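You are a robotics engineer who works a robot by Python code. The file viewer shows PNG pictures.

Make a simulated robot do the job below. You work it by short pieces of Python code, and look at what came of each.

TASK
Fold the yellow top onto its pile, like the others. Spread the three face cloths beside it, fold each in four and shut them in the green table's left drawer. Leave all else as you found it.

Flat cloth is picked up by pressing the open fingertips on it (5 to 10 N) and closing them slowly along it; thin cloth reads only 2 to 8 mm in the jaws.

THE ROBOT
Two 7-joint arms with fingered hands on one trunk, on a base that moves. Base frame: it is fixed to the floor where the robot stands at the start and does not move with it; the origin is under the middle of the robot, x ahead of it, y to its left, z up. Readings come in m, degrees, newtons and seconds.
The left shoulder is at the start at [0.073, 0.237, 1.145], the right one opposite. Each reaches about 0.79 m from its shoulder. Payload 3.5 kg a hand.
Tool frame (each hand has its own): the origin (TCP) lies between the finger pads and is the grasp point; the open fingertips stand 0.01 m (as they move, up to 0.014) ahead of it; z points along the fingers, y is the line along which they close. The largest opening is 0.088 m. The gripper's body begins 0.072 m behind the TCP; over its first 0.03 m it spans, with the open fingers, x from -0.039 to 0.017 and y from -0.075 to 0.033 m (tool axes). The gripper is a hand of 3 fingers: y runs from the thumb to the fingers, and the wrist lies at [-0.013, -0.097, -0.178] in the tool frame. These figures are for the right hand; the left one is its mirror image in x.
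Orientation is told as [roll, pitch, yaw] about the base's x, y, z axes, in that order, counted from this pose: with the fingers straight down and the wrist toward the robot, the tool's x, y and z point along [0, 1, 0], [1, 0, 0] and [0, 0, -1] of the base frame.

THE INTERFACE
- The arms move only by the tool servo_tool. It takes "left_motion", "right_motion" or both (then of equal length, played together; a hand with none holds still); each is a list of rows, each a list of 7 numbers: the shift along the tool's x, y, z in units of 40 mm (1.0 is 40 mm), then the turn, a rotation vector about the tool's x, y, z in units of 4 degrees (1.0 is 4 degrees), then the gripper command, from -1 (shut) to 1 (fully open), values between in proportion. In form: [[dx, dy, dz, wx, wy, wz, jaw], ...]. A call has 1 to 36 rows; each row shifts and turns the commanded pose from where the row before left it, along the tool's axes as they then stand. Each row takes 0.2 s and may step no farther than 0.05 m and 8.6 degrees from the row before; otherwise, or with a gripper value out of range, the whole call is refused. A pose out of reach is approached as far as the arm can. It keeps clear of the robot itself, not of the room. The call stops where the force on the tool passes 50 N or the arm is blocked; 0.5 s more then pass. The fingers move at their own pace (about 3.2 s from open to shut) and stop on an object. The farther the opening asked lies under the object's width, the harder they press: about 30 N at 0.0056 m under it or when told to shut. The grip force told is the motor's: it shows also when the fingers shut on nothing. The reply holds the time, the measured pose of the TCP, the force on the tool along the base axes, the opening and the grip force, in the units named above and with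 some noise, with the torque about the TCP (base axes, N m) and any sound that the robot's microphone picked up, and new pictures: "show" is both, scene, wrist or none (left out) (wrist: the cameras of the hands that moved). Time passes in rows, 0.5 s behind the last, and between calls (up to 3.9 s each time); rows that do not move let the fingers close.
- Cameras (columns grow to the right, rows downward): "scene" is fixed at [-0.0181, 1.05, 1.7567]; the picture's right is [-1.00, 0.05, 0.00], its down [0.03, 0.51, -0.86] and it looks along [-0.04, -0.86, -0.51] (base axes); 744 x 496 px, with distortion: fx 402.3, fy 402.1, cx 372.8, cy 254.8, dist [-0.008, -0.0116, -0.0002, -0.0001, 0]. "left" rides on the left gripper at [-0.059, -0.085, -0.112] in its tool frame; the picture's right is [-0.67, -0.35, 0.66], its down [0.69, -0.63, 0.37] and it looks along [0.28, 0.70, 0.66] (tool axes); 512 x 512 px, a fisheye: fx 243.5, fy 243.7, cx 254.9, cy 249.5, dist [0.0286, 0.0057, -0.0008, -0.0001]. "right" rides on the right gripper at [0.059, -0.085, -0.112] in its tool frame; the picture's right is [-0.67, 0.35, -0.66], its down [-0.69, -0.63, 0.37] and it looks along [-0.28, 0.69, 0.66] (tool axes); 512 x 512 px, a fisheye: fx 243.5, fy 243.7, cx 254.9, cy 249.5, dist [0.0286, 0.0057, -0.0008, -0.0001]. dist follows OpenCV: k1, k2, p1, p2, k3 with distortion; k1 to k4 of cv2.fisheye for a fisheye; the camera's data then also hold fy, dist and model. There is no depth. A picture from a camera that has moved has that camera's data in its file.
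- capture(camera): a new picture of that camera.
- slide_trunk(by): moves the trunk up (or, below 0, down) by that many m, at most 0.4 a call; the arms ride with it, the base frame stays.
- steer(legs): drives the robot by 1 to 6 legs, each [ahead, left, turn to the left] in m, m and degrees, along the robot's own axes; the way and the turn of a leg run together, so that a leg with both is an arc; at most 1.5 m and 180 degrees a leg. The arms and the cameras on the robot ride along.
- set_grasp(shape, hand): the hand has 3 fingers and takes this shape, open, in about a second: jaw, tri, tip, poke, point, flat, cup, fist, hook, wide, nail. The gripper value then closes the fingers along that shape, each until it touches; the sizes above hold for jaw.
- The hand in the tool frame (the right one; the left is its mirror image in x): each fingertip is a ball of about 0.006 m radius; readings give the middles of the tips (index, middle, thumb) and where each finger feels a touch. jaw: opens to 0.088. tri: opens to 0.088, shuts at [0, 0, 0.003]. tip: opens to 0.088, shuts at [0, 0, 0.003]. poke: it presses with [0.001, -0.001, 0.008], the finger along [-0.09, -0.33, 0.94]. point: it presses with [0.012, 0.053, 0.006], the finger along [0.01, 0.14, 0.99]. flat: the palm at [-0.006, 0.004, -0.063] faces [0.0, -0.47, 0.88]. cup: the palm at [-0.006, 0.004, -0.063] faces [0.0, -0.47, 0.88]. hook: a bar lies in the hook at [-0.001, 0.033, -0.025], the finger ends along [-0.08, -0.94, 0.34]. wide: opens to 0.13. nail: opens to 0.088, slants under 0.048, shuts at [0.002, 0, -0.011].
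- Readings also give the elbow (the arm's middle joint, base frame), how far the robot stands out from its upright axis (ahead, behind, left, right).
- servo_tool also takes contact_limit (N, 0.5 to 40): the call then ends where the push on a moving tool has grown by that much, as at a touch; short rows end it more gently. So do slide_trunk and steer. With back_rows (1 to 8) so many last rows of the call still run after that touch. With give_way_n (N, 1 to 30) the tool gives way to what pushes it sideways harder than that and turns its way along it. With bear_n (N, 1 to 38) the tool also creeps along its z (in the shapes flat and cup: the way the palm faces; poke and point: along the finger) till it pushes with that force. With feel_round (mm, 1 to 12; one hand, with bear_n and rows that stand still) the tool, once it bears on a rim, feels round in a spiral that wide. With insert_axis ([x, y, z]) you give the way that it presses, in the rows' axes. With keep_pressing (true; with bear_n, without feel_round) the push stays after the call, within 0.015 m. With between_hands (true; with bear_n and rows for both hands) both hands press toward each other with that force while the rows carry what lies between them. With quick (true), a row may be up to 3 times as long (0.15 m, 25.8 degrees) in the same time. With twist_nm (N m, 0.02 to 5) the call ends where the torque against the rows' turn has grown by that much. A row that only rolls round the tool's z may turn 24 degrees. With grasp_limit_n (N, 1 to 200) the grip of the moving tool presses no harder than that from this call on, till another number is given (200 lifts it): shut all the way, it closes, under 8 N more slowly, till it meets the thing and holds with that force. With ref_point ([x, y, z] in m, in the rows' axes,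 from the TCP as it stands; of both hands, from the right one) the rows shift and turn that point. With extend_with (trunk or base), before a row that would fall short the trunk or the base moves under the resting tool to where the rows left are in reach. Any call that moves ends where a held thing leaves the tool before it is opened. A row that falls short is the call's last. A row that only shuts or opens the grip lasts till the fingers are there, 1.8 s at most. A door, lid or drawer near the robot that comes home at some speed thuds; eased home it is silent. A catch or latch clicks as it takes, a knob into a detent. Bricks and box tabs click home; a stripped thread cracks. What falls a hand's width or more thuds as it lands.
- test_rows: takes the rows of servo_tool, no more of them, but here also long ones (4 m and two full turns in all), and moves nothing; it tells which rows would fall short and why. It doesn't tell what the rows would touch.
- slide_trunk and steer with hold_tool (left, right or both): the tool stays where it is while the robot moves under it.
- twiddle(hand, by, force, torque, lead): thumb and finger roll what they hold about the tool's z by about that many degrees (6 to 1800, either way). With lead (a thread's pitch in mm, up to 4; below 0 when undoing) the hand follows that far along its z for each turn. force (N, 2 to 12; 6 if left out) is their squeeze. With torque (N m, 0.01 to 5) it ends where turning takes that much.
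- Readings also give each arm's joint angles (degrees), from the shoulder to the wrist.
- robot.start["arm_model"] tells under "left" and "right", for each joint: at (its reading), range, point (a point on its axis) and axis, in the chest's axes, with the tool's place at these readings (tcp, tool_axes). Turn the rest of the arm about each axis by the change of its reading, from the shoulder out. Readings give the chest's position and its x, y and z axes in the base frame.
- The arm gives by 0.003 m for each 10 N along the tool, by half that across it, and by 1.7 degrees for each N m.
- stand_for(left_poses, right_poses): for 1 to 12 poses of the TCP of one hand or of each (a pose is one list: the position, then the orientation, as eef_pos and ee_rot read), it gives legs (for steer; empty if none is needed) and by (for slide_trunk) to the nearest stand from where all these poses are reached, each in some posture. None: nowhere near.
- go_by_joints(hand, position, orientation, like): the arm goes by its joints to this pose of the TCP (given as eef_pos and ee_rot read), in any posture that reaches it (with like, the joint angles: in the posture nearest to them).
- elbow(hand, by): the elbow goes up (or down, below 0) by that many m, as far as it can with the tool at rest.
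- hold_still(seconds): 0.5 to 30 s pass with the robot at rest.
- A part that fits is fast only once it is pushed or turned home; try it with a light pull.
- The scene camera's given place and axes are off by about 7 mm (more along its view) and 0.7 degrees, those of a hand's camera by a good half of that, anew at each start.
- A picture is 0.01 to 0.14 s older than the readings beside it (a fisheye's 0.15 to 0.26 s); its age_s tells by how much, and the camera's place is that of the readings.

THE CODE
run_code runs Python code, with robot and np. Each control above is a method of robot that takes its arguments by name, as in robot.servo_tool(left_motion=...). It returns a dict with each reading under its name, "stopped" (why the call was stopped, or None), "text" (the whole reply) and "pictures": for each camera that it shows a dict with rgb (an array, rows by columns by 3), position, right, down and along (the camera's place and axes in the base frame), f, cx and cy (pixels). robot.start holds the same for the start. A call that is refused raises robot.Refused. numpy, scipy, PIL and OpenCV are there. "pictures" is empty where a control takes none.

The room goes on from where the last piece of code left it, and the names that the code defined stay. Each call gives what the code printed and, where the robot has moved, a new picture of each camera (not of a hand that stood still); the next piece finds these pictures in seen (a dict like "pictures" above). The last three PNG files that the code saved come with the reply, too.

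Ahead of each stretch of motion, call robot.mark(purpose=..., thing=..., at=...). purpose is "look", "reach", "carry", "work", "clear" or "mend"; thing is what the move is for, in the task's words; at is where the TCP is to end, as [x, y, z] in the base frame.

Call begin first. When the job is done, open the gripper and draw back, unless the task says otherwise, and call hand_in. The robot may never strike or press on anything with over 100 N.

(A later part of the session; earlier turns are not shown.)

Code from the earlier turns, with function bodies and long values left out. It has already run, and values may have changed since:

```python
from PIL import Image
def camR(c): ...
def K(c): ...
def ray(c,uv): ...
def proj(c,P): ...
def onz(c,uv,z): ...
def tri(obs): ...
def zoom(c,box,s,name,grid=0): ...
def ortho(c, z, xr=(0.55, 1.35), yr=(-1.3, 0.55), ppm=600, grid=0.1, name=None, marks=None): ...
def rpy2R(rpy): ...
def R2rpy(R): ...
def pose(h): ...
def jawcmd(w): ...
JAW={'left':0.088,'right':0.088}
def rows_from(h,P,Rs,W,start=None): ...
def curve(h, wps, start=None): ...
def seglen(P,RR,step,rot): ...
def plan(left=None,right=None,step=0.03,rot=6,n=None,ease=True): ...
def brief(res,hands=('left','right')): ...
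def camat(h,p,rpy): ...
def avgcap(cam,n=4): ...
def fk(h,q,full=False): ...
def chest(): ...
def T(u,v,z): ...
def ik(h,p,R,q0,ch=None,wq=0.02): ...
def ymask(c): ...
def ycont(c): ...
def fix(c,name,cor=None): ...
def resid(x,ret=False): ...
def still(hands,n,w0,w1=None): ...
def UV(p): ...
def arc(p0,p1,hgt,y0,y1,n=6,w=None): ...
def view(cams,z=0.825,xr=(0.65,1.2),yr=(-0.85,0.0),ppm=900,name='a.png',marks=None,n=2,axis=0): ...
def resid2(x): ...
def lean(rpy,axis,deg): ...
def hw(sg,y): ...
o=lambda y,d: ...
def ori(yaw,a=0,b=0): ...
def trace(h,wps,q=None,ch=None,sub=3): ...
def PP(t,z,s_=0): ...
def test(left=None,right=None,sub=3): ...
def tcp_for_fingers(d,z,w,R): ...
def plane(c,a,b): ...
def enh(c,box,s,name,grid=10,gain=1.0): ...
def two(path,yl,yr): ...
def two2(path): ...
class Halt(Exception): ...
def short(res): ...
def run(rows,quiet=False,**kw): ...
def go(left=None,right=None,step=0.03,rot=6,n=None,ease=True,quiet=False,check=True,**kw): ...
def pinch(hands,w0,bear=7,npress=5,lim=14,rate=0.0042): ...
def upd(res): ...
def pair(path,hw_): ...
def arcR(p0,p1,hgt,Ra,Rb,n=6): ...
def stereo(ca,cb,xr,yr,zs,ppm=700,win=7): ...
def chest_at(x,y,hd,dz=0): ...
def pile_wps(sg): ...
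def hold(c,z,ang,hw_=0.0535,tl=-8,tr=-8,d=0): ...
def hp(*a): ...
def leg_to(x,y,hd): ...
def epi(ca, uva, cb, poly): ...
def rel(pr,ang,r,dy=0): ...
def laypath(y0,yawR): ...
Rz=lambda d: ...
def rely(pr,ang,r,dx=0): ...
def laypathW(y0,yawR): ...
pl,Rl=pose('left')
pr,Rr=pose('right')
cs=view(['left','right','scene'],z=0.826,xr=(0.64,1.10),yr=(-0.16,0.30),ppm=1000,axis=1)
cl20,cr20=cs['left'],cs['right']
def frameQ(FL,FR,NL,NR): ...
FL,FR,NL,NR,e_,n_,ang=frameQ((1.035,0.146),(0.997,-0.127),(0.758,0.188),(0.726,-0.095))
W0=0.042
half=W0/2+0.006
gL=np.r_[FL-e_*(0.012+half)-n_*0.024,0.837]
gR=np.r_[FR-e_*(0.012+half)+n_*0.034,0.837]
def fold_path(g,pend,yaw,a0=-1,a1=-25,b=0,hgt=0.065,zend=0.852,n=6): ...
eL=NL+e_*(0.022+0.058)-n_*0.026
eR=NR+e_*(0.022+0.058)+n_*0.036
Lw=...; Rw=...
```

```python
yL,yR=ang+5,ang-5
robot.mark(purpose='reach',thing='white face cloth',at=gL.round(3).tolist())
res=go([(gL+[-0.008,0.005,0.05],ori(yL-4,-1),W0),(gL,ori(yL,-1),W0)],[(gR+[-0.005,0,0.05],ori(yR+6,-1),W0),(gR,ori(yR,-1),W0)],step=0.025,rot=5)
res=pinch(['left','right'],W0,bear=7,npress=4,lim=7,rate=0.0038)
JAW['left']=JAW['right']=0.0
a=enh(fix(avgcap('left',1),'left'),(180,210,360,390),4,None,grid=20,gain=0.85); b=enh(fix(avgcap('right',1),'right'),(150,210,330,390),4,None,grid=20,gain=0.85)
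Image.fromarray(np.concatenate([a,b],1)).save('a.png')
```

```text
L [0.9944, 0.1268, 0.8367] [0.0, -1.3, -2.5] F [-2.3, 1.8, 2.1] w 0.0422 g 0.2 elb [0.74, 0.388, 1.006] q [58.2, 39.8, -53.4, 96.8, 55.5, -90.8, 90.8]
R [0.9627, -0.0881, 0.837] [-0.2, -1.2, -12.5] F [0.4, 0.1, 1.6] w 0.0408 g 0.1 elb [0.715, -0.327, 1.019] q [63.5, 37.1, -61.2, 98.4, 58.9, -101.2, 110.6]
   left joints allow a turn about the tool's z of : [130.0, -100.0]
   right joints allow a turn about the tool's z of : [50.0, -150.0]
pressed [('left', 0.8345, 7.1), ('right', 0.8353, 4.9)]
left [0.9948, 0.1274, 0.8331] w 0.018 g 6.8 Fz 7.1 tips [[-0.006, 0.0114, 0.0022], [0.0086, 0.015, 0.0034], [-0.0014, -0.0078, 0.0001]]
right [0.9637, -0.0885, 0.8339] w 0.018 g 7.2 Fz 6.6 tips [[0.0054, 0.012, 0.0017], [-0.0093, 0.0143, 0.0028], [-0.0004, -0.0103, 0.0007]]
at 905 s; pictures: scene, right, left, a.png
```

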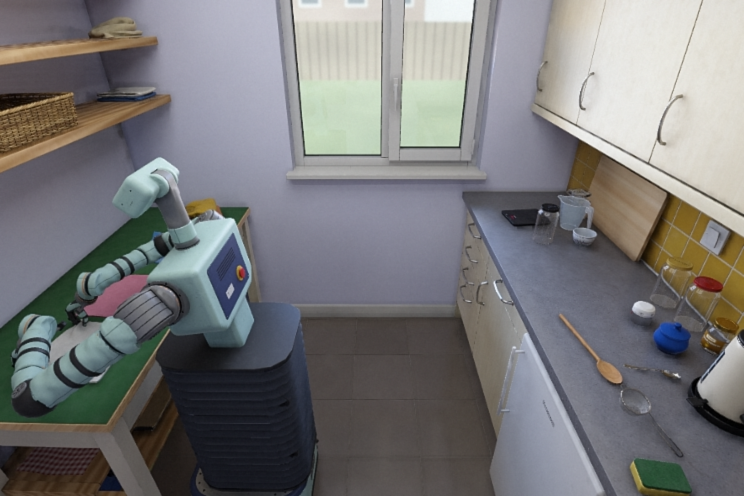

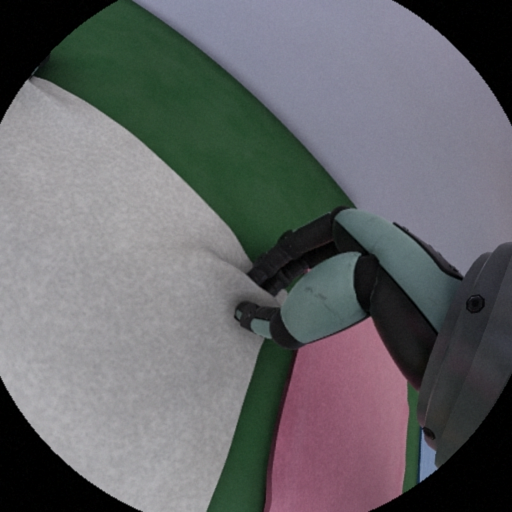

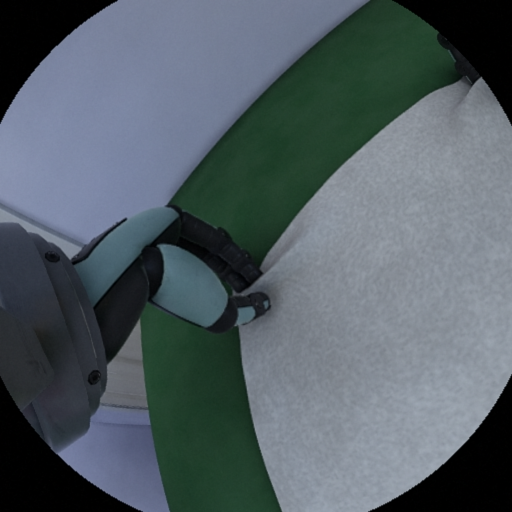

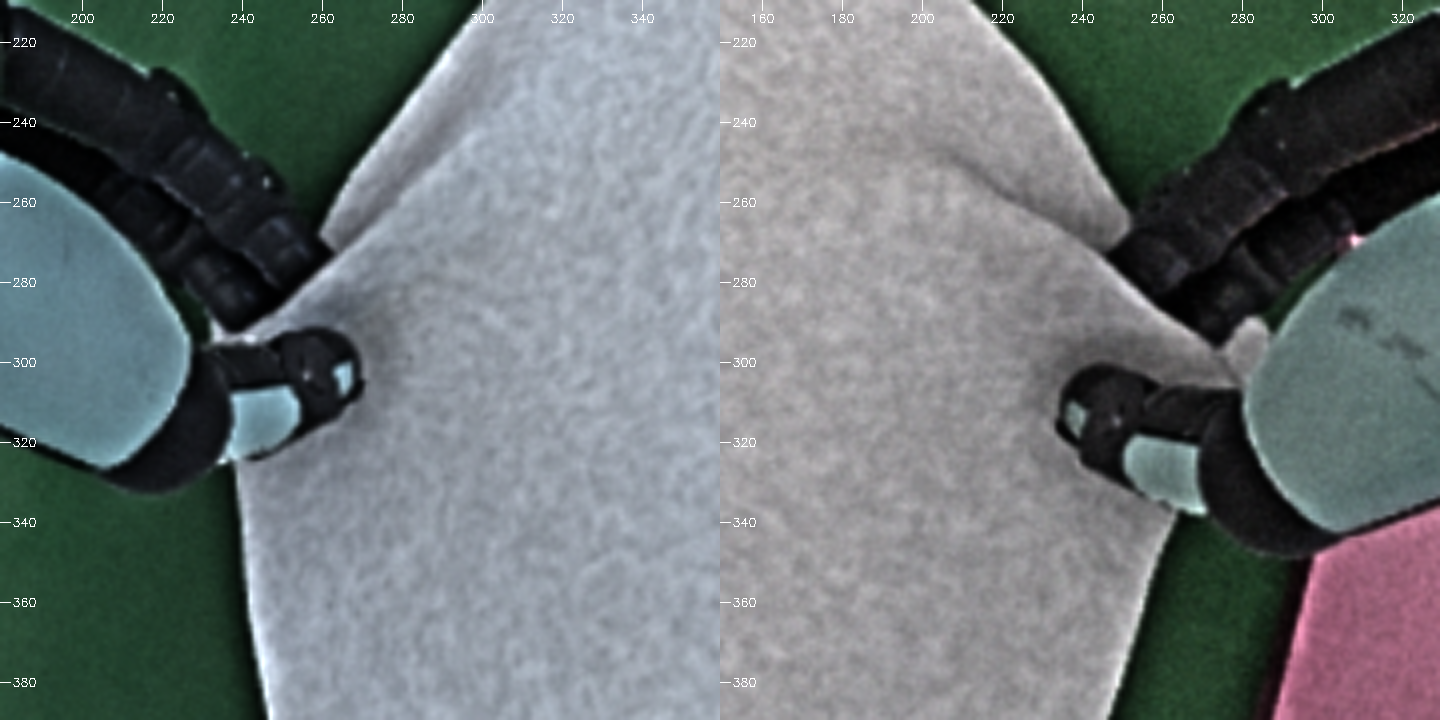

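```python
pl,_=pose('left'); pr,_=pose('right')
PL=fold_path(pl,eL,yL); PR=fold_path(pr,eR,yR)
robot.mark(purpose='work',thing='white face cloth',at=np.r_[eL,0.852].round(3).tolist())
res=go([(pl+[0,0,0.002],None,0),(pl+[0,0,0.004],None,0)],[(pr+[0,0,0.002],None,0),(pr+[0,0,0.004],None,0)],n=3,quiet=True,check=False)
print(res['left_width'],res['right_width'])
res=go(PL[:5],PR[:5],step=0.014,rot=4)
for h in ('left','right'): print(res[h+'_fingertips'])
```

```text
0.017 0.0173
L [0.8481, 0.1495, 0.8834] [-0.1, -20.9, -2.4] F [-0.9, 0.5, 0.7] w 0.0119 g 6.7 elb [0.671, 0.452, 0.973] q [41.6, 49.1, -58.0, 139.9, 35.2, -116.5, 117.5]
R [0.8247, -0.071, 0.8835] [0.0, -20.7, -12.8] F [0.3, 1.4, -0.1] w 0.0082 g 6.4 elb [0.671, -0.331, 0.958] q [50.7, 34.8, -66.9, 134.1, 53.8, -148.9, 146.9]
   left joints allow a turn about the tool's z of : [90.0, -70.0]
   right joints allow a turn about the tool's z of : [50.0, -120.0]
[[-0.0055, 0.0085, 0.0025], [0.0096, 0.0104, 0.003], [0.0001, -0.0051, -0.0003]]
[[0.0045, 0.009, 0.0035], [-0.01, 0.0085, 0.0028], [0.0011, -0.006, 0.0004]]
at 910 s; pictures: scene, right, left
```

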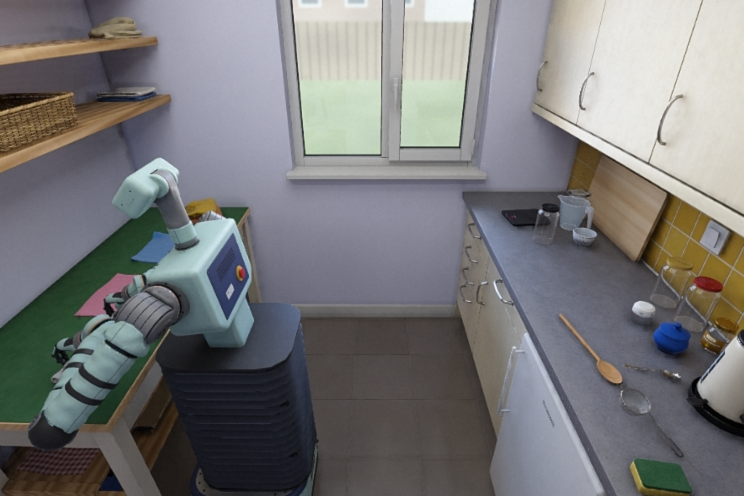

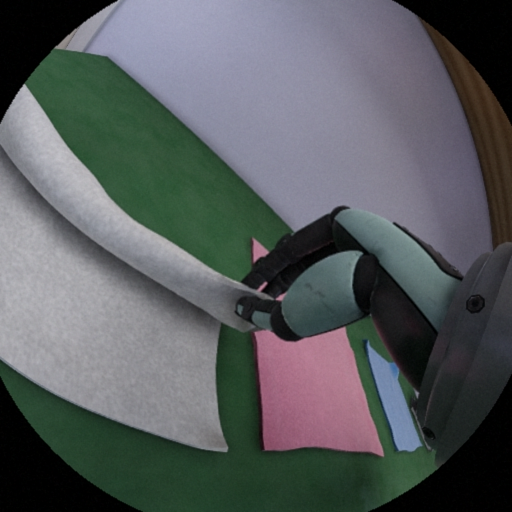

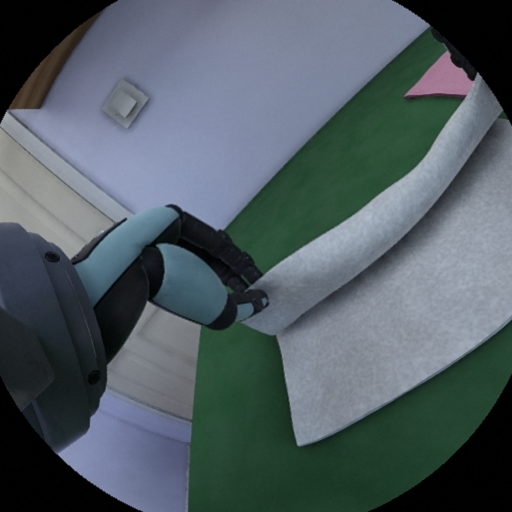

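```python
cl21=fix(avgcap('left',2),'left'); cr21=fix(avgcap('right',2),'right')
print('NL',onz(cl21,[(298,445)],0.825),'NR',onz(cr21,[(227,451)],0.825))
print('side L',onz(cl21,[(288,390),(277,338)],0.825),'side R',onz(cr21,[(216,390),(219,325)],0.825))
a=enh(cl21,(200,20,512,460),2,None,grid=20,gain=0.85); b=enh(cr21,(0,20,312,460),2,None,grid=20,gain=0.85)
Image.fromarray(np.concatenate([a,b],1)).save('a.png')
cs21=fix(avgcap('scene',2),'scene'); enh(cs21,(30,290,150,400),8,'b.png',grid=10,gain=0.8);
```

```text
NL [[0.7679 0.1872 0.825 ]] NR [[ 0.7426 -0.1033  0.825 ]]
side L [[0.8098 0.1838 0.825 ]
 [0.8619 0.181  0.825 ]] side R [[ 0.7857 -0.0929  0.825 ]
 [ 0.8441 -0.0932  0.825 ]]
at 910 s; pictures: a.png, b.png
```

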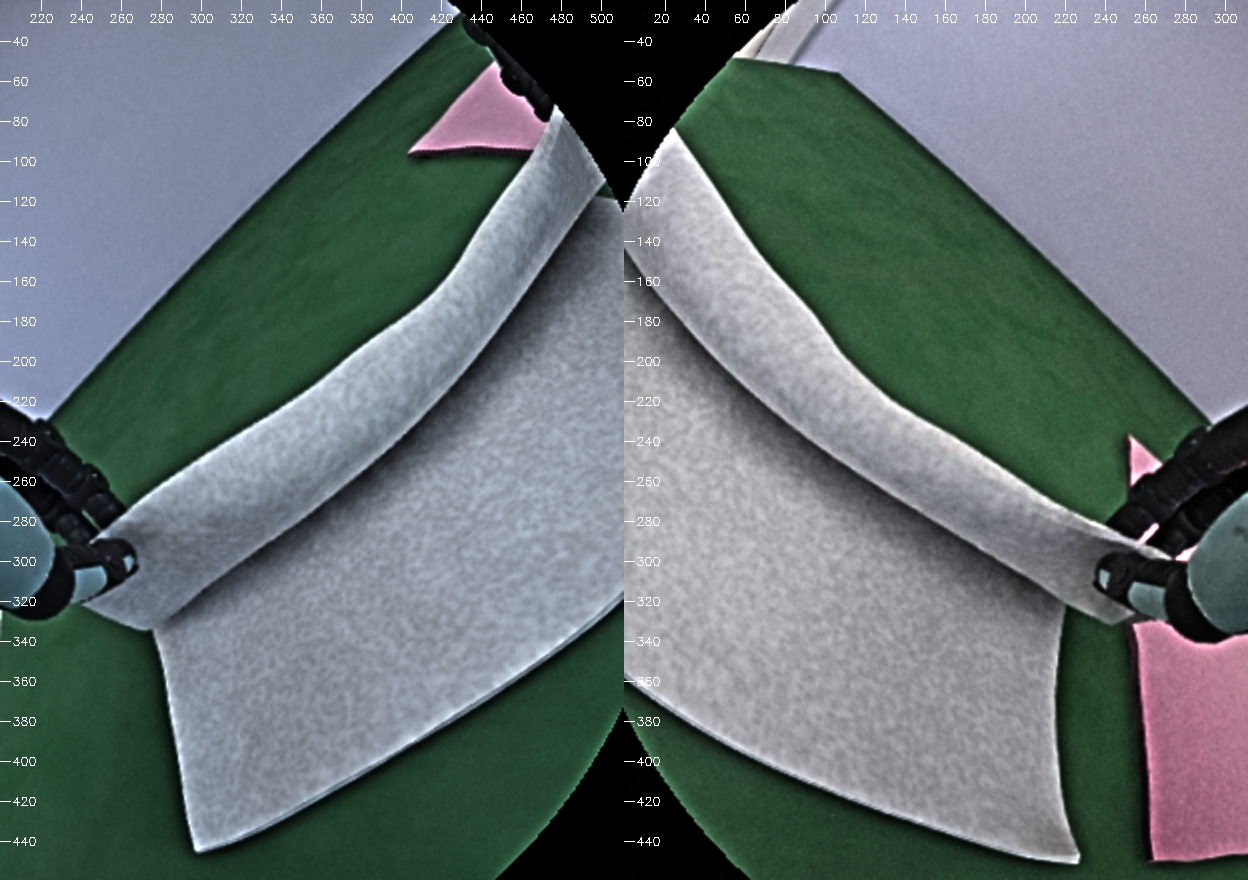

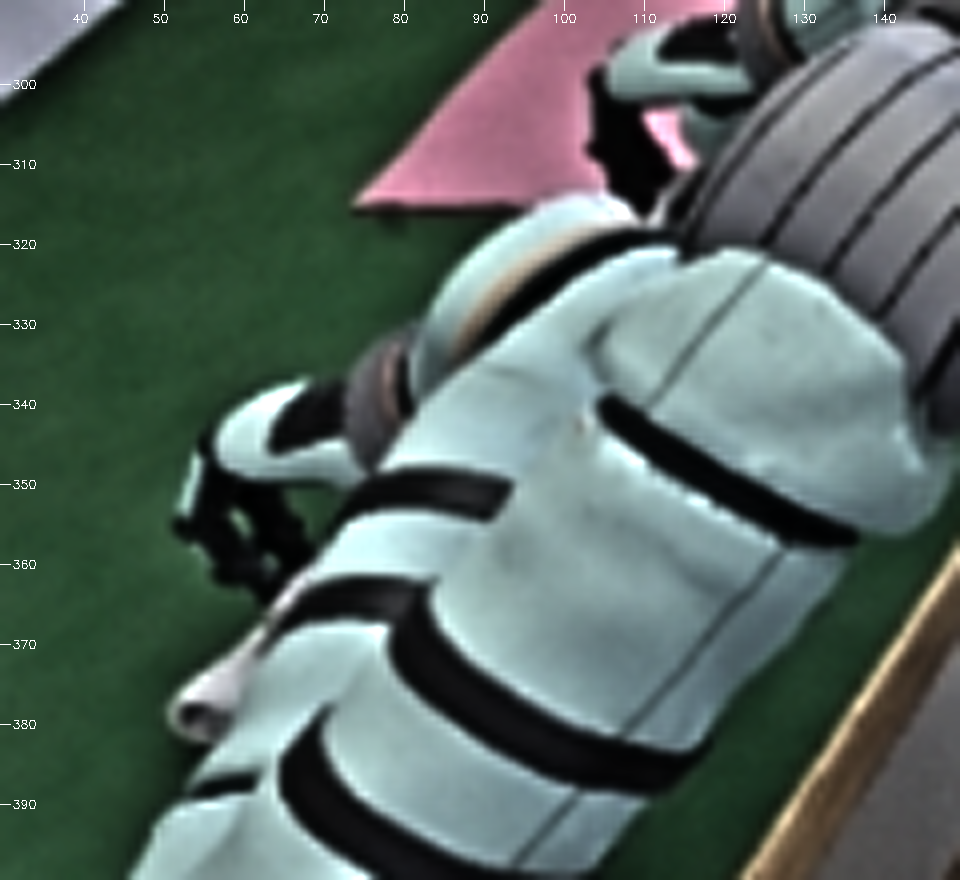

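```python
for z in (0.824,0.832,0.84): print(z,onz(cs21,[(50.5,379),(53.5,379),(54,382)],z).round(3))
print('check with pink corner',onz(cs21,[(74,315.5)],0.826).round(3))
print('roll L',[onz(cl21,[(270,333)],z).round(3) for z in (0.845,0.855,0.865)])
print('roll R',[onz(cr21,[(245,331)],z).round(3) for z in (0.845,0.855,0.865)])
```

```text
0.824 [[0.923 0.162 0.824]
 [0.913 0.162 0.824]
 [0.904 0.174 0.824]]
0.832 [[0.915 0.169 0.832]
 [0.905 0.17  0.832]
 [0.897 0.182 0.832]]
0.84 [[0.907 0.177 0.84 ]
 [0.897 0.177 0.84 ]
 [0.889 0.189 0.84 ]]
check with pink corner [[ 1.026 -0.145  0.826]]
roll L [array([[0.85 , 0.172, 0.845]]), array([[0.838, 0.165, 0.855]]), array([[0.826, 0.158, 0.865]])]
roll R [array([[ 0.834, -0.104,  0.845]]), array([[ 0.824, -0.093,  0.855]]), array([[ 0.814, -0.083,  0.865]])]
at 910 s; pictures: none, as the robot has not moved
```

```python
pl,Rl=pose('left'); pr,Rr=pose('right')
qL=np.array([0.827,0.162,0.868]); qR=np.array([0.803,-0.066,0.868])
res=go([(qL,ori(yL,-22),0)],[(qR,ori(yR,-22),0)],step=0.01,quiet=True)
d=np.r_[-e_,0]
res=go([(qL+d*0.006,ori(yL,-18),0.024),(qL+d*0.014,ori(yL,-14),0.04)],[(qR+d*0.006,ori(yR,-18),0.024),(qR+d*0.014,ori(yR,-14),0.04)],n=7)
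```

```text
L [0.8139, 0.1637, 0.8677] [0.1, -14.5, -2.7] F [-0.4, 1.4, 3.4] w 0.0384 g 0.0 elb [0.655, 0.465, 0.973] q [38.2, 51.5, -57.7, 143.8, 40.9, -118.9, 119.3]
R [0.7903, -0.0645, 0.8678] [0.1, -14.2, -12.8] F [0.4, -0.7, 0.6] w 0.0388 g 0.0 elb [0.616, -0.307, 0.9] q [36.6, 26.8, -58.0, 136.1, 49.3, -151.8, 135.4]
   left joints allow a turn about the tool's z of : [0.0, -60.0]
   right joints allow a turn about the tool's z of : [40.0, -360.0]
at 913 s; pictures: scene, right, left
```

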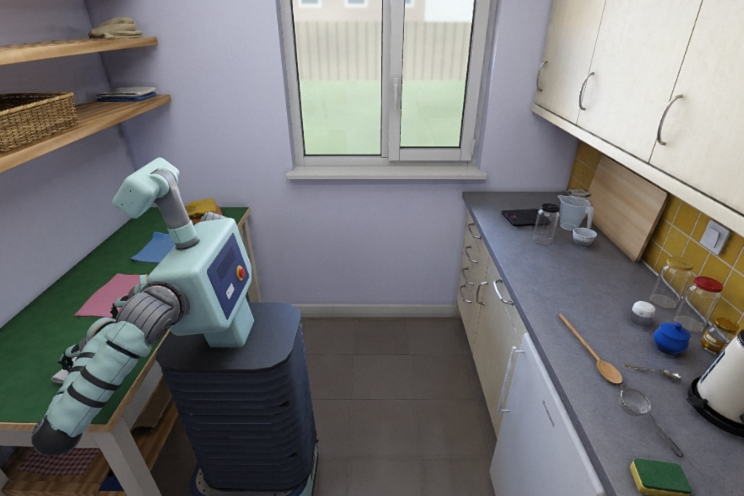

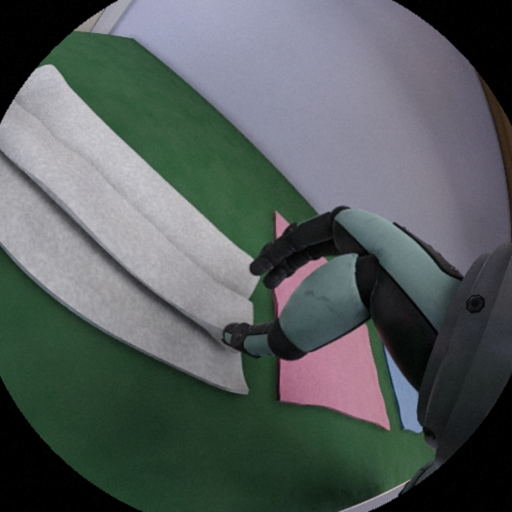

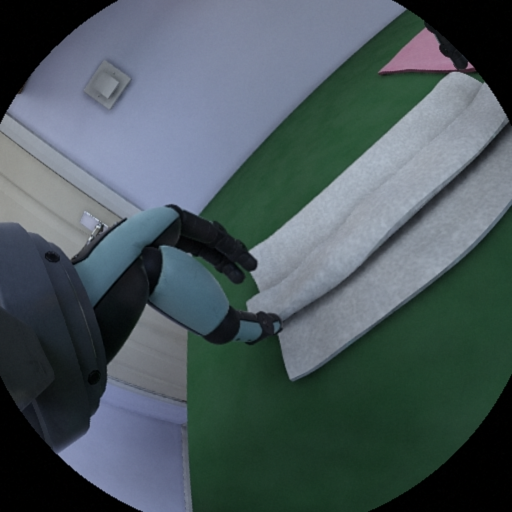

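```python
cs=view(['left','right'],z=0.83,xr=(0.70,0.98),yr=(-0.15,0.23),ppm=1800,axis=0)
cl22,cr22=cs['left'],cs['right']
a=enh(cl22,(230,60,512,390),3,None,grid=20,gain=0.85); b=enh(cr22,(0,60,282,390),3,None,grid=20,gain=0.85)
Image.fromarray(np.concatenate([a,b],1)).save('b.png')
cs22=fix(avgcap('scene',2),'scene'); enh(cs22,(30,330,110,400),10,'c.png',grid=10,gain=0.8);
```

```text
at 913 s; pictures: a.png, b.png, c.png
```

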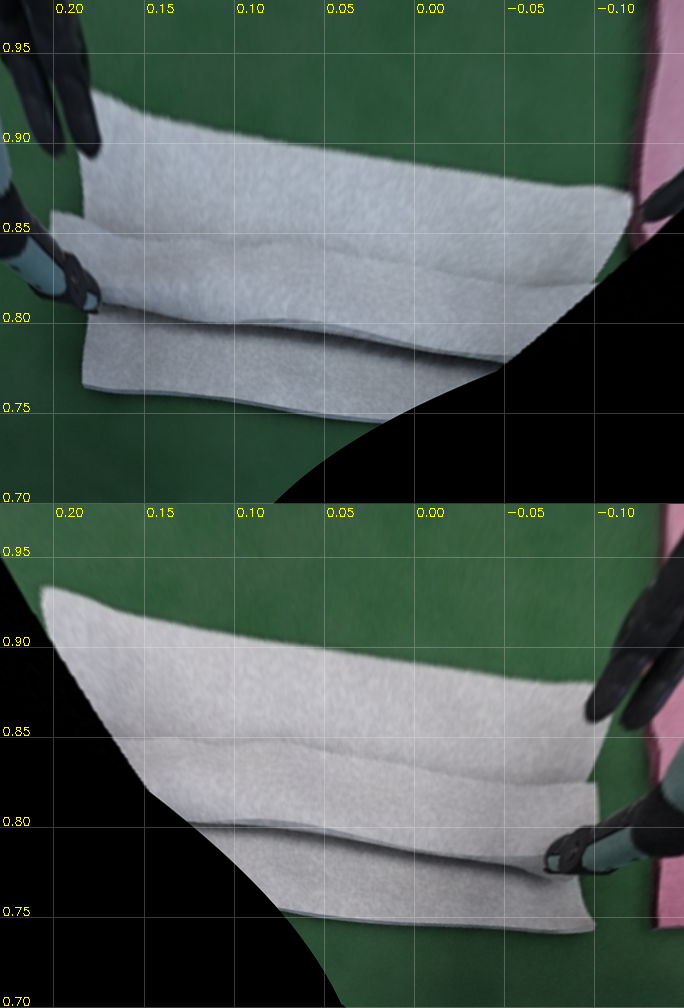

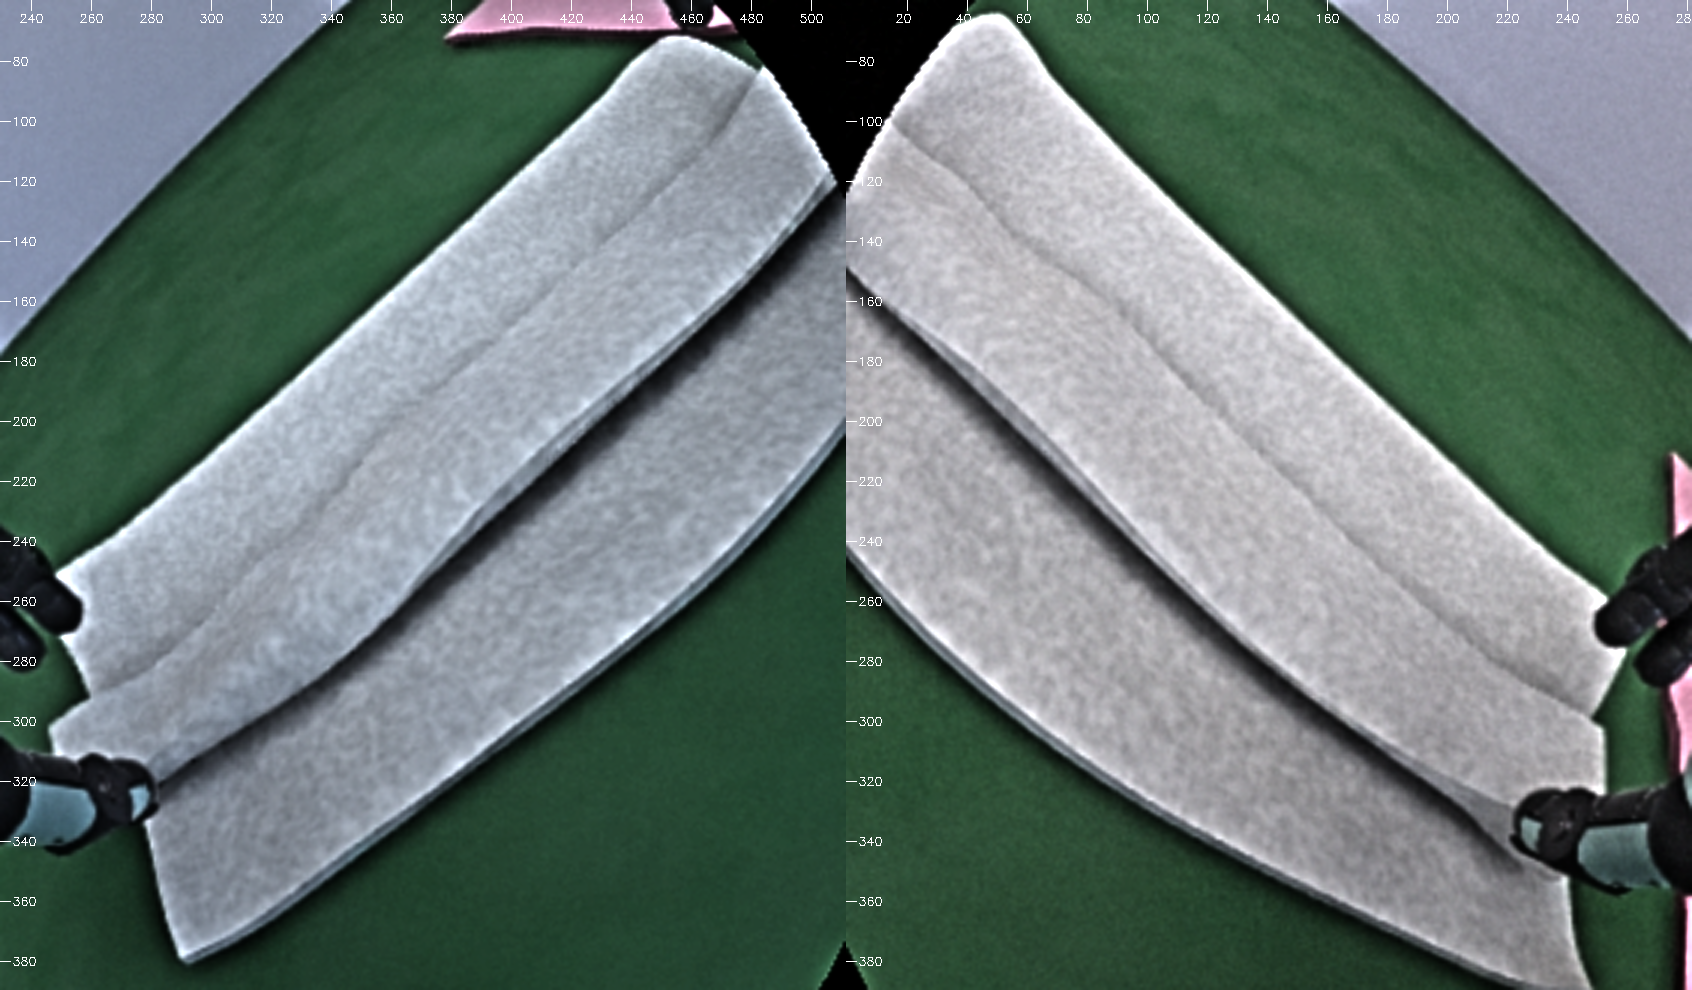

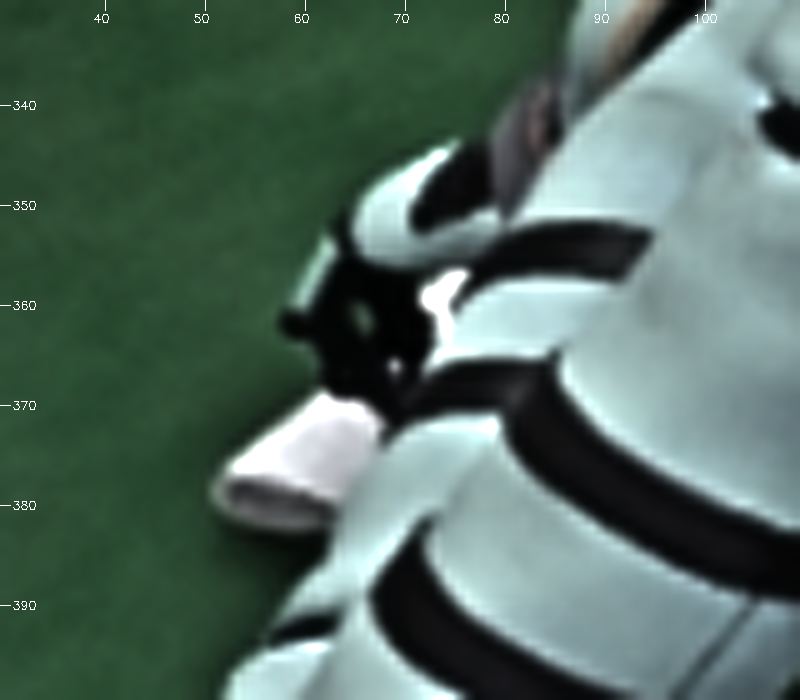

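```python
NL2=np.array([0.766,0.185]); NR2=np.array([0.743,-0.098])
def tipTCP(xy,z,R,w): return np.r_[xy,z]-R@np.array([0,w/2+0.006,0.003])
def brush(N,sgn,lat,R,w,ps,zs): return [(tipTCP(N+e_*p+sgn*n_*lat,z,R,w),R,w) for p,z in zip(ps,zs)]
RL,RR=ori(ang-22,14),ori(ang+25,14)
ps=[0.10,0.103,0.085,0.045,0.012,0.004]; zs=[0.862,0.843,0.8385,0.8385,0.8385,0.858]
Lw=brush(NL2,-1,0.06,RL,0.04,ps,zs); Rw=brush(NR2,1,0.068,RR,0.04,ps,zs)
trace('left',Lw); trace('right',Rw); print(test(Lw,Rw)['text'][:200])
```

```text
[0.836 0.124 0.871] [ 63.  54. -61. 123.  83. -95.  83.] err 0.0 elb [0.73 0.44 1.06] wr [0.8  0.16 1.07] cam [0.76 0.1  1.  ]
[0.839 0.124 0.852] [ 66.  55. -68. 122.  79. -88.  82.] err 0.0 elb [0.74 0.44 1.07] wr [0.8  0.16 1.05] cam [0.76 0.1  0.98]
[0.821 0.126 0.848] [ 66.  56. -70. 125.  77. -87.  86.] err 0.0 elb [0.74 0.44 1.07] wr [0.78 0.16 1.04] cam [0.74 0.1  0.98]
[0.781 0.132 0.848] [ 65.  57. -72. 133.  75. -91.  93.] err 0.0 elb [0.73 0.45 1.07] wr [0.74 0.17 1.04] cam [0.7  0.11 0.98]
[0.749 0.136 0.848] [ 62.  58. -72. 140.  73. -96.  99.] err 0.0 elb [0.72 0.46 1.06] wr [0.71 0.17 1.04] cam [0.67 0.11 0.98]
[0.741 0.137 0.867] [ 66.  59. -72. 143.  77. -98. 102.] err 0.0 elb [0.73 0.46 1.08] wr [0.7  0.17 1.06] cam [0.66 0.11 1.  ]
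[ 0.828 -0.051  0.871] [  66.   44.  -62.  120.   83. -103.   95.] err 0.0 elb [ 0.71 -0.36  1.05] wr [ 0.78 -0.08  1.07] cam [ 0.76 -0.01  1.  ]
[ 0.831 -0.052  0.852] [ 72.  47. -72. 118.  79. -92.  95.] err 0.0 elb [ 0.72 -0.36  1.07] wr [ 0.79 -0.08  1.05] cam [ 0.76 -0.01  0.98]
[ 0.813 -0.049  0.848] [ 72.  47. -75. 121.  78. -93.  99.] err 0.0 elb [ 0.72 -0.36  1.08] wr [ 0.77 -0.08  1.04] cam [ 0.74 -0.01  0.98]
[ 0.773 -0.044  0.848] [ 72.  47. -78. 129.  77. -97. 108.] err 0.0 elb [ 0.72 -0.36  1.07] wr [ 0.73 -0.07  1.04] cam [ 0.7  -0.    0.98]
[ 0.741 -0.04   0.848] [  72.   46.  -80.  134.   76. -102.  117.] err 0.0 elb [ 0.72 -0.35  1.07] wr [ 0.7  -0.07  1.04] cam [0.67 0.   0.98]
[ 0.733 -0.038  0.867] [  78.   46.  -81.  137.   80. -102.  120.] err 0.0 elb [ 0.73 -0.35  1.1 ] wr [ 0.69 -0.07  1.06] cam [0.66 0.   1.  ]
18 rows: ['every row is in reach']
every row is in reach
left fingertips at the last pose, as now bent (base frame): [[0.759, 0.121, 0.858], [0.766, 0.133, 0.858], [0.718, 0.15, 0.872]]
right fingertips at the last pose, as now bent (b
at 913 s; pictures: scene
```

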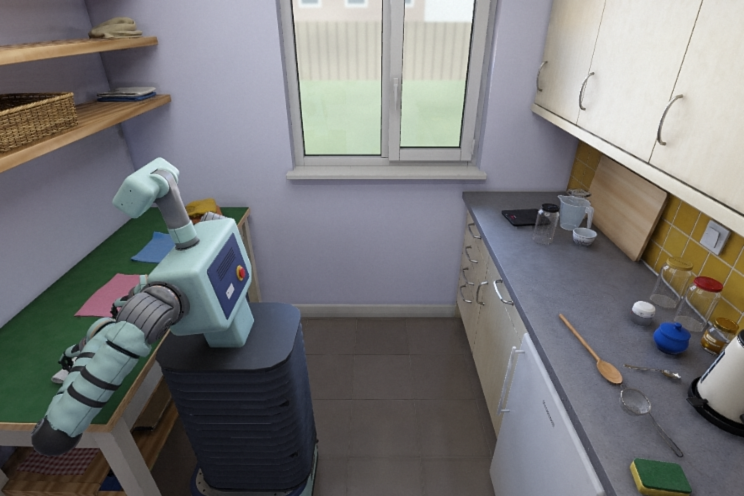

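```python
robot.mark(purpose='work',thing='white face cloth',at=Lw[4][0].round(3).tolist())
res=go(Lw[:4],Rw[:4],step=0.014,rot=5)
```

```text
L [0.7801, 0.1318, 0.8484] [0.1, 14.2, -29.5] F [-1.8, 1.5, 1.2] w 0.0391 g 0.0 elb [0.703, 0.4499, 1.012] q [51.0, 51.8, -56.2, 134.1, 78.5, -105.6, 90.5]
R [0.7719, -0.0443, 0.8482] [-0.3, 14.2, 17.2] F [2.0, -0.7, 0.1] w 0.0394 g 0.0 elb [0.66, -0.333, 0.948] q [46.5, 33.8, -50.5, 128.9, 81.1, -127.9, 103.1]
   left joints allow a turn about the tool's z of : [140.0, -50.0]
   right joints allow a turn about the tool's z of : [40.0, -150.0]
at 917 s; pictures: scene, right, left
```

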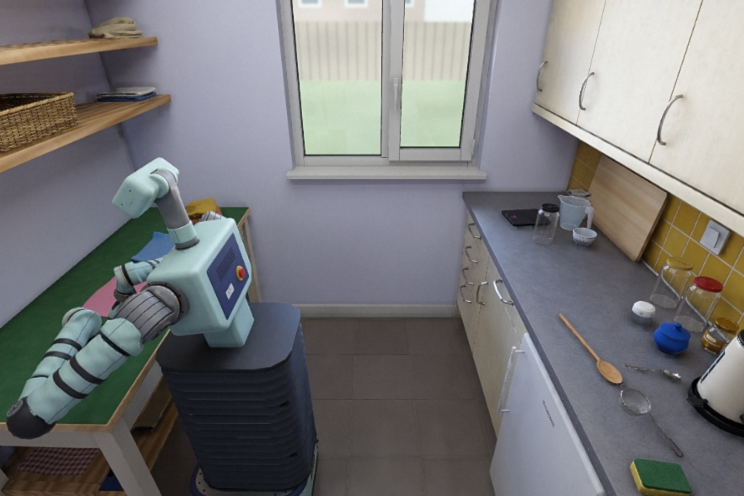

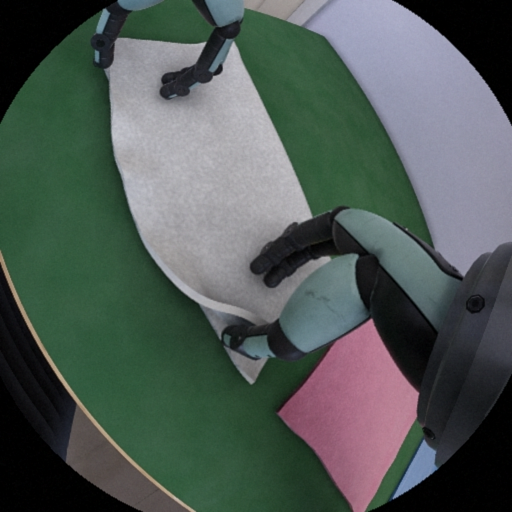

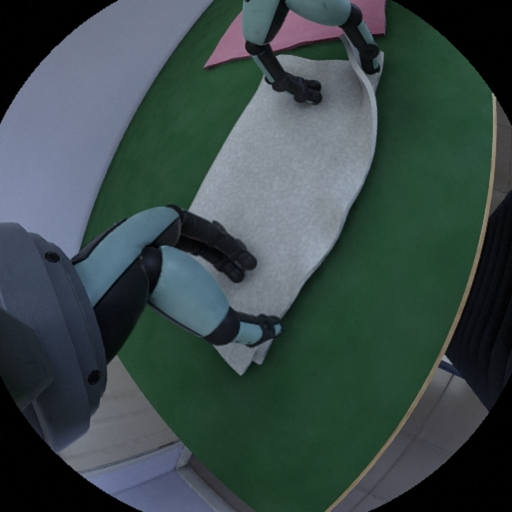

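```python
pl,_=pose('left')
Lw2=[(pl+[-0.01,0,0.002],RL,0.04),(pl+[-0.012,0.005,0.03],RL,0.04),([0.80,0.20,0.95],ori(-35,4),0.042)]
Rw2=[Rw[4],(Rw[4][0]+[-0.004,0,0.03],RR,0.04),([0.80,-0.10,0.95],ori(25,4),0.042)]
res=go(Lw2,Rw2,step=0.016,rot=5)
cs=view(['left','right'],z=0.83,xr=(0.70,0.98),yr=(-0.15,0.23),ppm=1800,axis=0)
```

```text
L [0.8008, 0.1999, 0.9492] [0.0, 4.0, -35.3] F [-3.4, 0.8, 0.0] w 0.0411 g 0.1 elb [0.648, 0.528, 1.089] q [45.6, 73.8, -32.9, 142.7, 89.9, -89.6, 69.8]
R [0.8006, -0.1011, 0.9494] [0.1, 4.1, 25.2] F [-0.1, 1.5, 0.5] w 0.0415 g 0.2 elb [0.653, -0.38, 0.982] q [46.5, 43.3, -28.9, 137.6, 94.0, -126.7, 88.0]
   left joints allow a turn about the tool's z of : [110.0, 0.0]
   right joints allow a turn about the tool's z of : [50.0, -120.0]
at 921 s; pictures: scene, right, left, a.png
```

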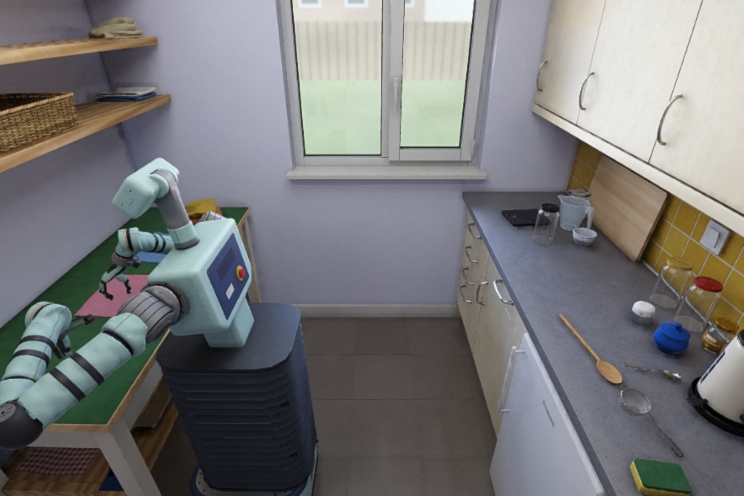

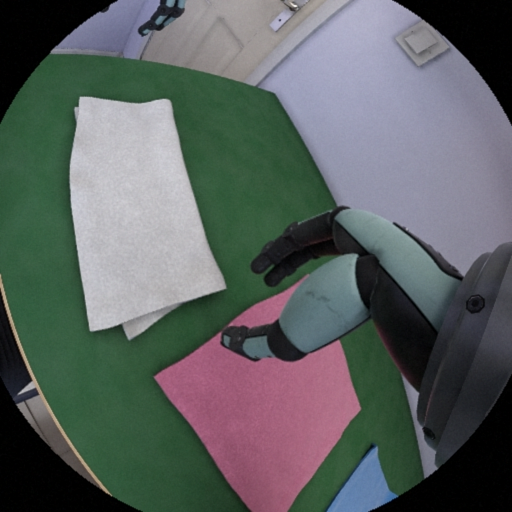

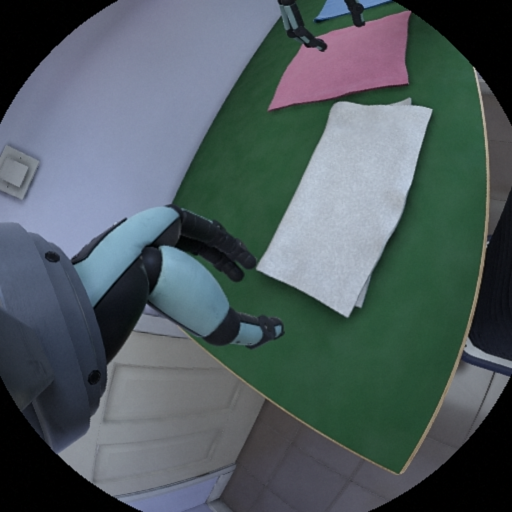

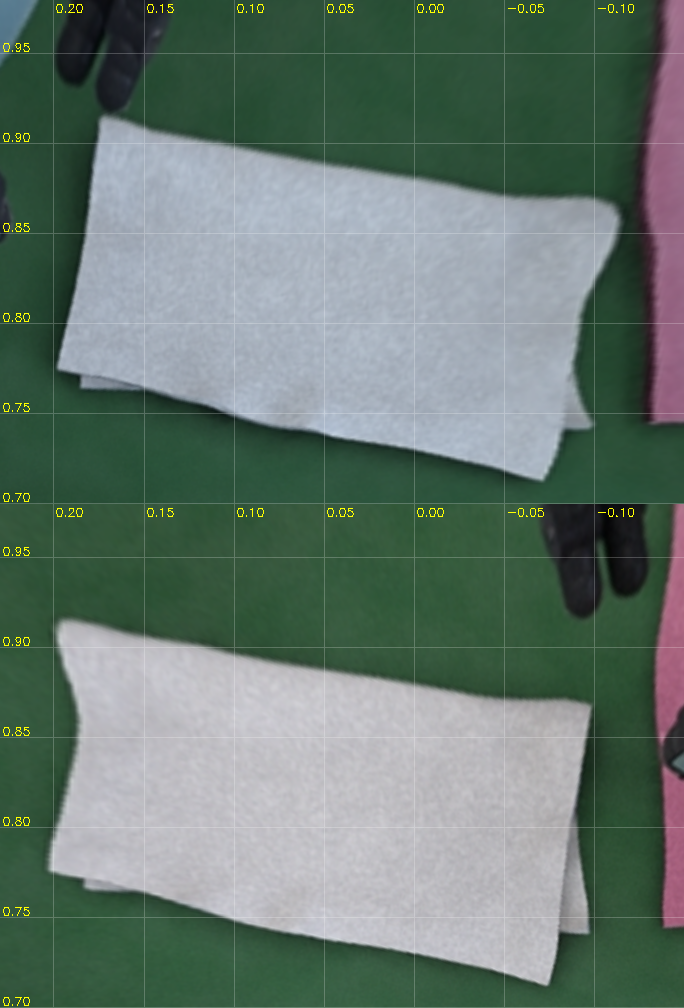

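```python
RR=ori(12,14); s0=np.array([0.828,-0.058]); s1=s0+[0.028,-0.010]
Rw=[(tipTCP(s0+[-0.003,0],0.862,RR,0.04),RR,0.04),(tipTCP(s0,0.8385,RR,0.04),RR,0.04),(tipTCP((s0+s1)/2,0.838,RR,0.04),RR,0.04),(tipTCP(s1,0.838,RR,0.04),RR,0.04),(tipTCP(s1+[0.001,0],0.866,RR,0.04),RR,0.04)]
robot.mark(purpose='work',thing='white face cloth',at=Rw[3][0].round(3).tolist())
res=go(right=Rw[:1],step=0.025,quiet=True)
res=go(right=Rw[1:],step=0.009)
cs=view(['left','right'],z=0.83,xr=(0.70,0.98),yr=(-0.15,0.23),ppm=1800,axis=0)
```

```text
R [0.8336, -0.0732, 0.8756] [0.4, 13.9, 12.2] F [1.4, -1.3, -1.0] w 0.0405 g 0.1 elb [0.67, -0.338, 0.963] q [48.8, 34.9, -40.7, 120.9, 85.4, -127.3, 97.0]
   right joints allow a turn about the tool's z of : [50.0, -130.0]
at 924 s; pictures: scene, right, a.png
```

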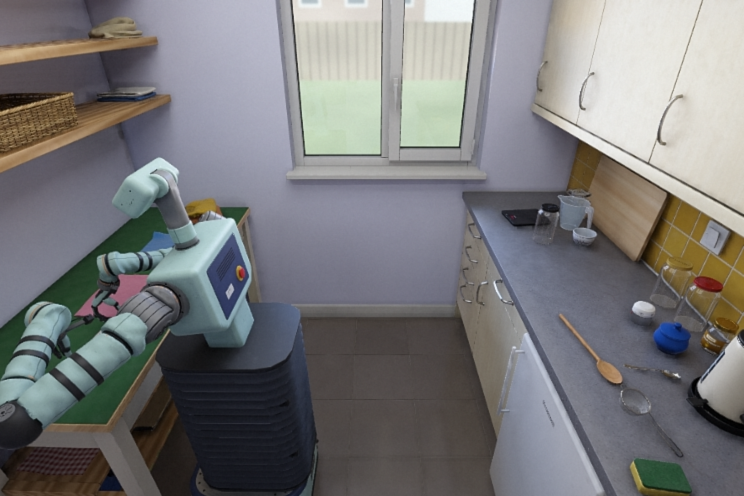

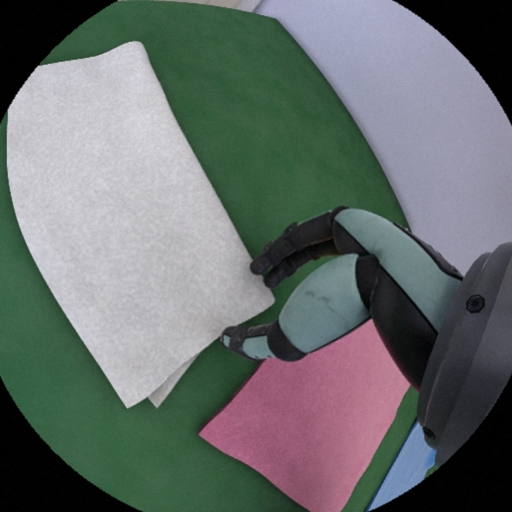

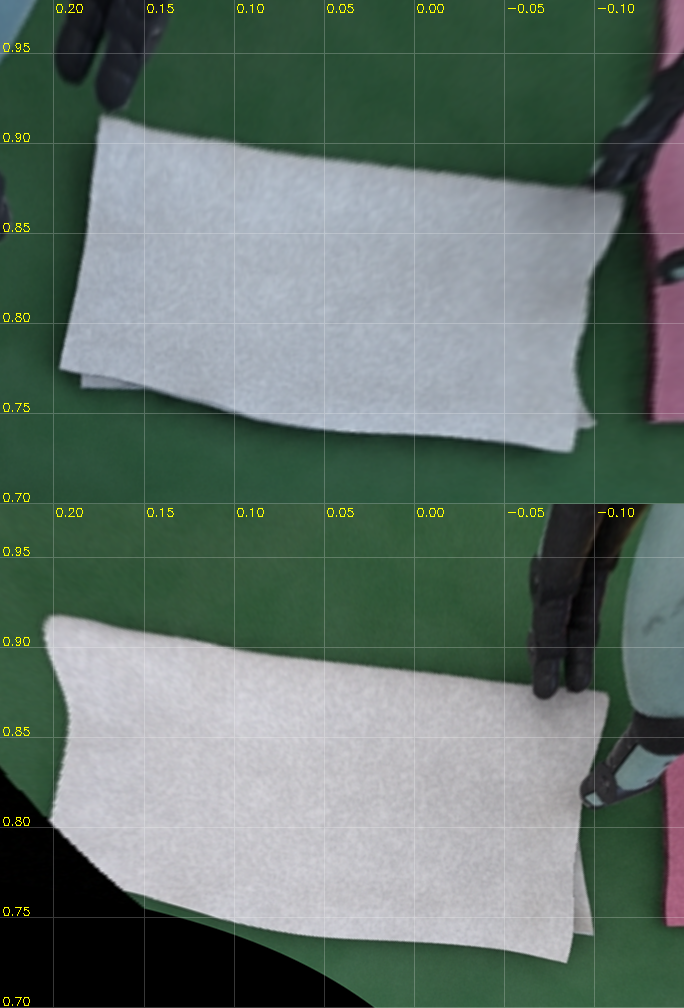

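```python
def fold2_plan(Er,El,W=0.054,out=0.009,aend=-55,zend=0.876,hgt=0.05):
    Er=np.array(Er,float); El=np.array(El,float); d=(El-Er)/np.linalg.norm(El-Er); yaw=np.degrees(np.arctan2(-d[1],-d[0]))
    sep=W+0.012; m=sep-out
    P0=np.r_[Er+d*(sep/2-out),0.8385]; thumb=Er+d*m
    Pg=np.r_[thumb-d*0.011,0.838]; Pe=np.r_[El-d*(m-0.007),zend]
    return dict(d=d,yaw=yaw,sep=sep,P0=P0,Pg=Pg,Pe=Pe,W=W,aend=aend,hgt=hgt,a0=np.degrees(np.arcsin(0.0065/sep)))
F=fold2_plan((0.802,-0.088),(0.84,0.185)); print(F)
def fold2_arc(F,p0,R0): return [(p,R,0) for p,R in arcR(p0,F['Pe'],F['hgt'],R0,ori(F['yaw'],F['aend']),6)]
d3=np.r_[F['d'],0]
Lw=[(F['P0']+[0,0.01,0.05],ori(F['yaw']+5,F['a0']),0.054),(F['P0'],ori(F['yaw'],F['a0']),0.054),(F['Pg'],ori(F['yaw'],16),0)]+fold2_arc(F,F['Pg'],ori(F['yaw'],16))+[(F['Pe']+d3*0.05+[0,0,-0.015],ori(F['yaw'],-30),0.04)]
Rw=[([0.84,-0.20,0.96],ori(25,4),0.04)]*len(Lw)
trace('left',Lw); print(test(Lw,Rw)['text'][:300])
```

```text
{'d': array([0.1379, 0.9905]), 'yaw': np.float64(-97.92432055216997), 'sep': 0.066, 'P0': array([ 0.8053, -0.0642,  0.8385]), 'Pg': array([ 0.8083, -0.0424,  0.838 ]), 'Pe': array([0.8331, 0.1355, 0.876 ]), 'W': 0.054, 'aend': -55, 'hgt': 0.05, 'a0': np.float64(5.651927990197798)}
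[ 0.805 -0.054  0.889] [ 72.  27. -61. 102.  96. -81.  17.] err 0.0 elb [0.78 0.31 1.04] wr [0.82 0.02 1.08] cam [0.75 0.02 1.01]
[ 0.805 -0.064  0.838] [ 68.  24. -65.  96.  93. -76.   5.] err 0.0 elb [0.77 0.29 1.01] wr [0.83 0.01 1.03] cam [0.76 0.02 0.96]
[ 0.808 -0.042  0.838] [ 74.  24. -70.  95.  98. -84.  12.] err 0.0 elb [0.78 0.28 1.04] wr [ 0.83 -0.    1.04] cam [0.76 0.02 0.97]
[ 0.811 -0.026  0.866] [ 69.  32. -63. 103.  98. -76.   4.] err 0.0 elb [0.77 0.33 1.03] wr [0.84 0.06 1.05] cam [0.76 0.06 0.98]
[0.815 0.006 0.892] [ 60.  40. -53. 109. 104. -70.  -7.] err 0.0 elb [0.74 0.39 1.01] wr [0.84 0.12 1.06] cam [0.77 0.11 0.99]
[0.821 0.047 0.907] [ 46.  44. -39. 111. 114. -71. -22.] err 0.0 elb [0.7  0.43 0.98] wr [0.85 0.19 1.04] cam [0.78 0.17 0.98]
[0.826 0.087 0.909] [ 32.  38. -20. 107. 126. -83. -32.] err 0.0 elb [0.64 0.42 0.93] wr [0.86 0.26 1.01] cam [0.79 0.23 0.96]
[0.831 0.119 0.898] [ 24.  28.  -7. 100. 136. -97. -39.] err 0.0 elb [0.61 0.4  0.89] wr [0.87 0.31 0.96] cam [0.79 0.27 0.92]
[0.833 0.135 0.876] [  21.   20.    1.   89.  147. -108.  -44.] err 0.0 elb [0.59 0.37 0.87] wr [0.87 0.33 0.9 ] cam [0.79 0.28 0.87]
[0.84  0.185 0.861] [  24.   37.   -7.   97.  136. -102.  -39.] err 0.0 elb [0.61 0.44 0.91] wr [0.88 0.35 0.97] cam [0.8  0.32 0.92]
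30 rows: ['every row is in reach']
every row is in reach
left fingertips at the last pose, as now bent (base frame): [[0.832, 0.161, 0.872], [0.846, 0.159, 0.872], [0.843, 0.208, 0.845]]
right fingertips at the last pose, as now bent (base frame): [[0.861, -0.184, 0.955], [0.867, -0.197, 0.955], [0.815, -0.211, 0.96]]
at 924 s; pictures: scene
```

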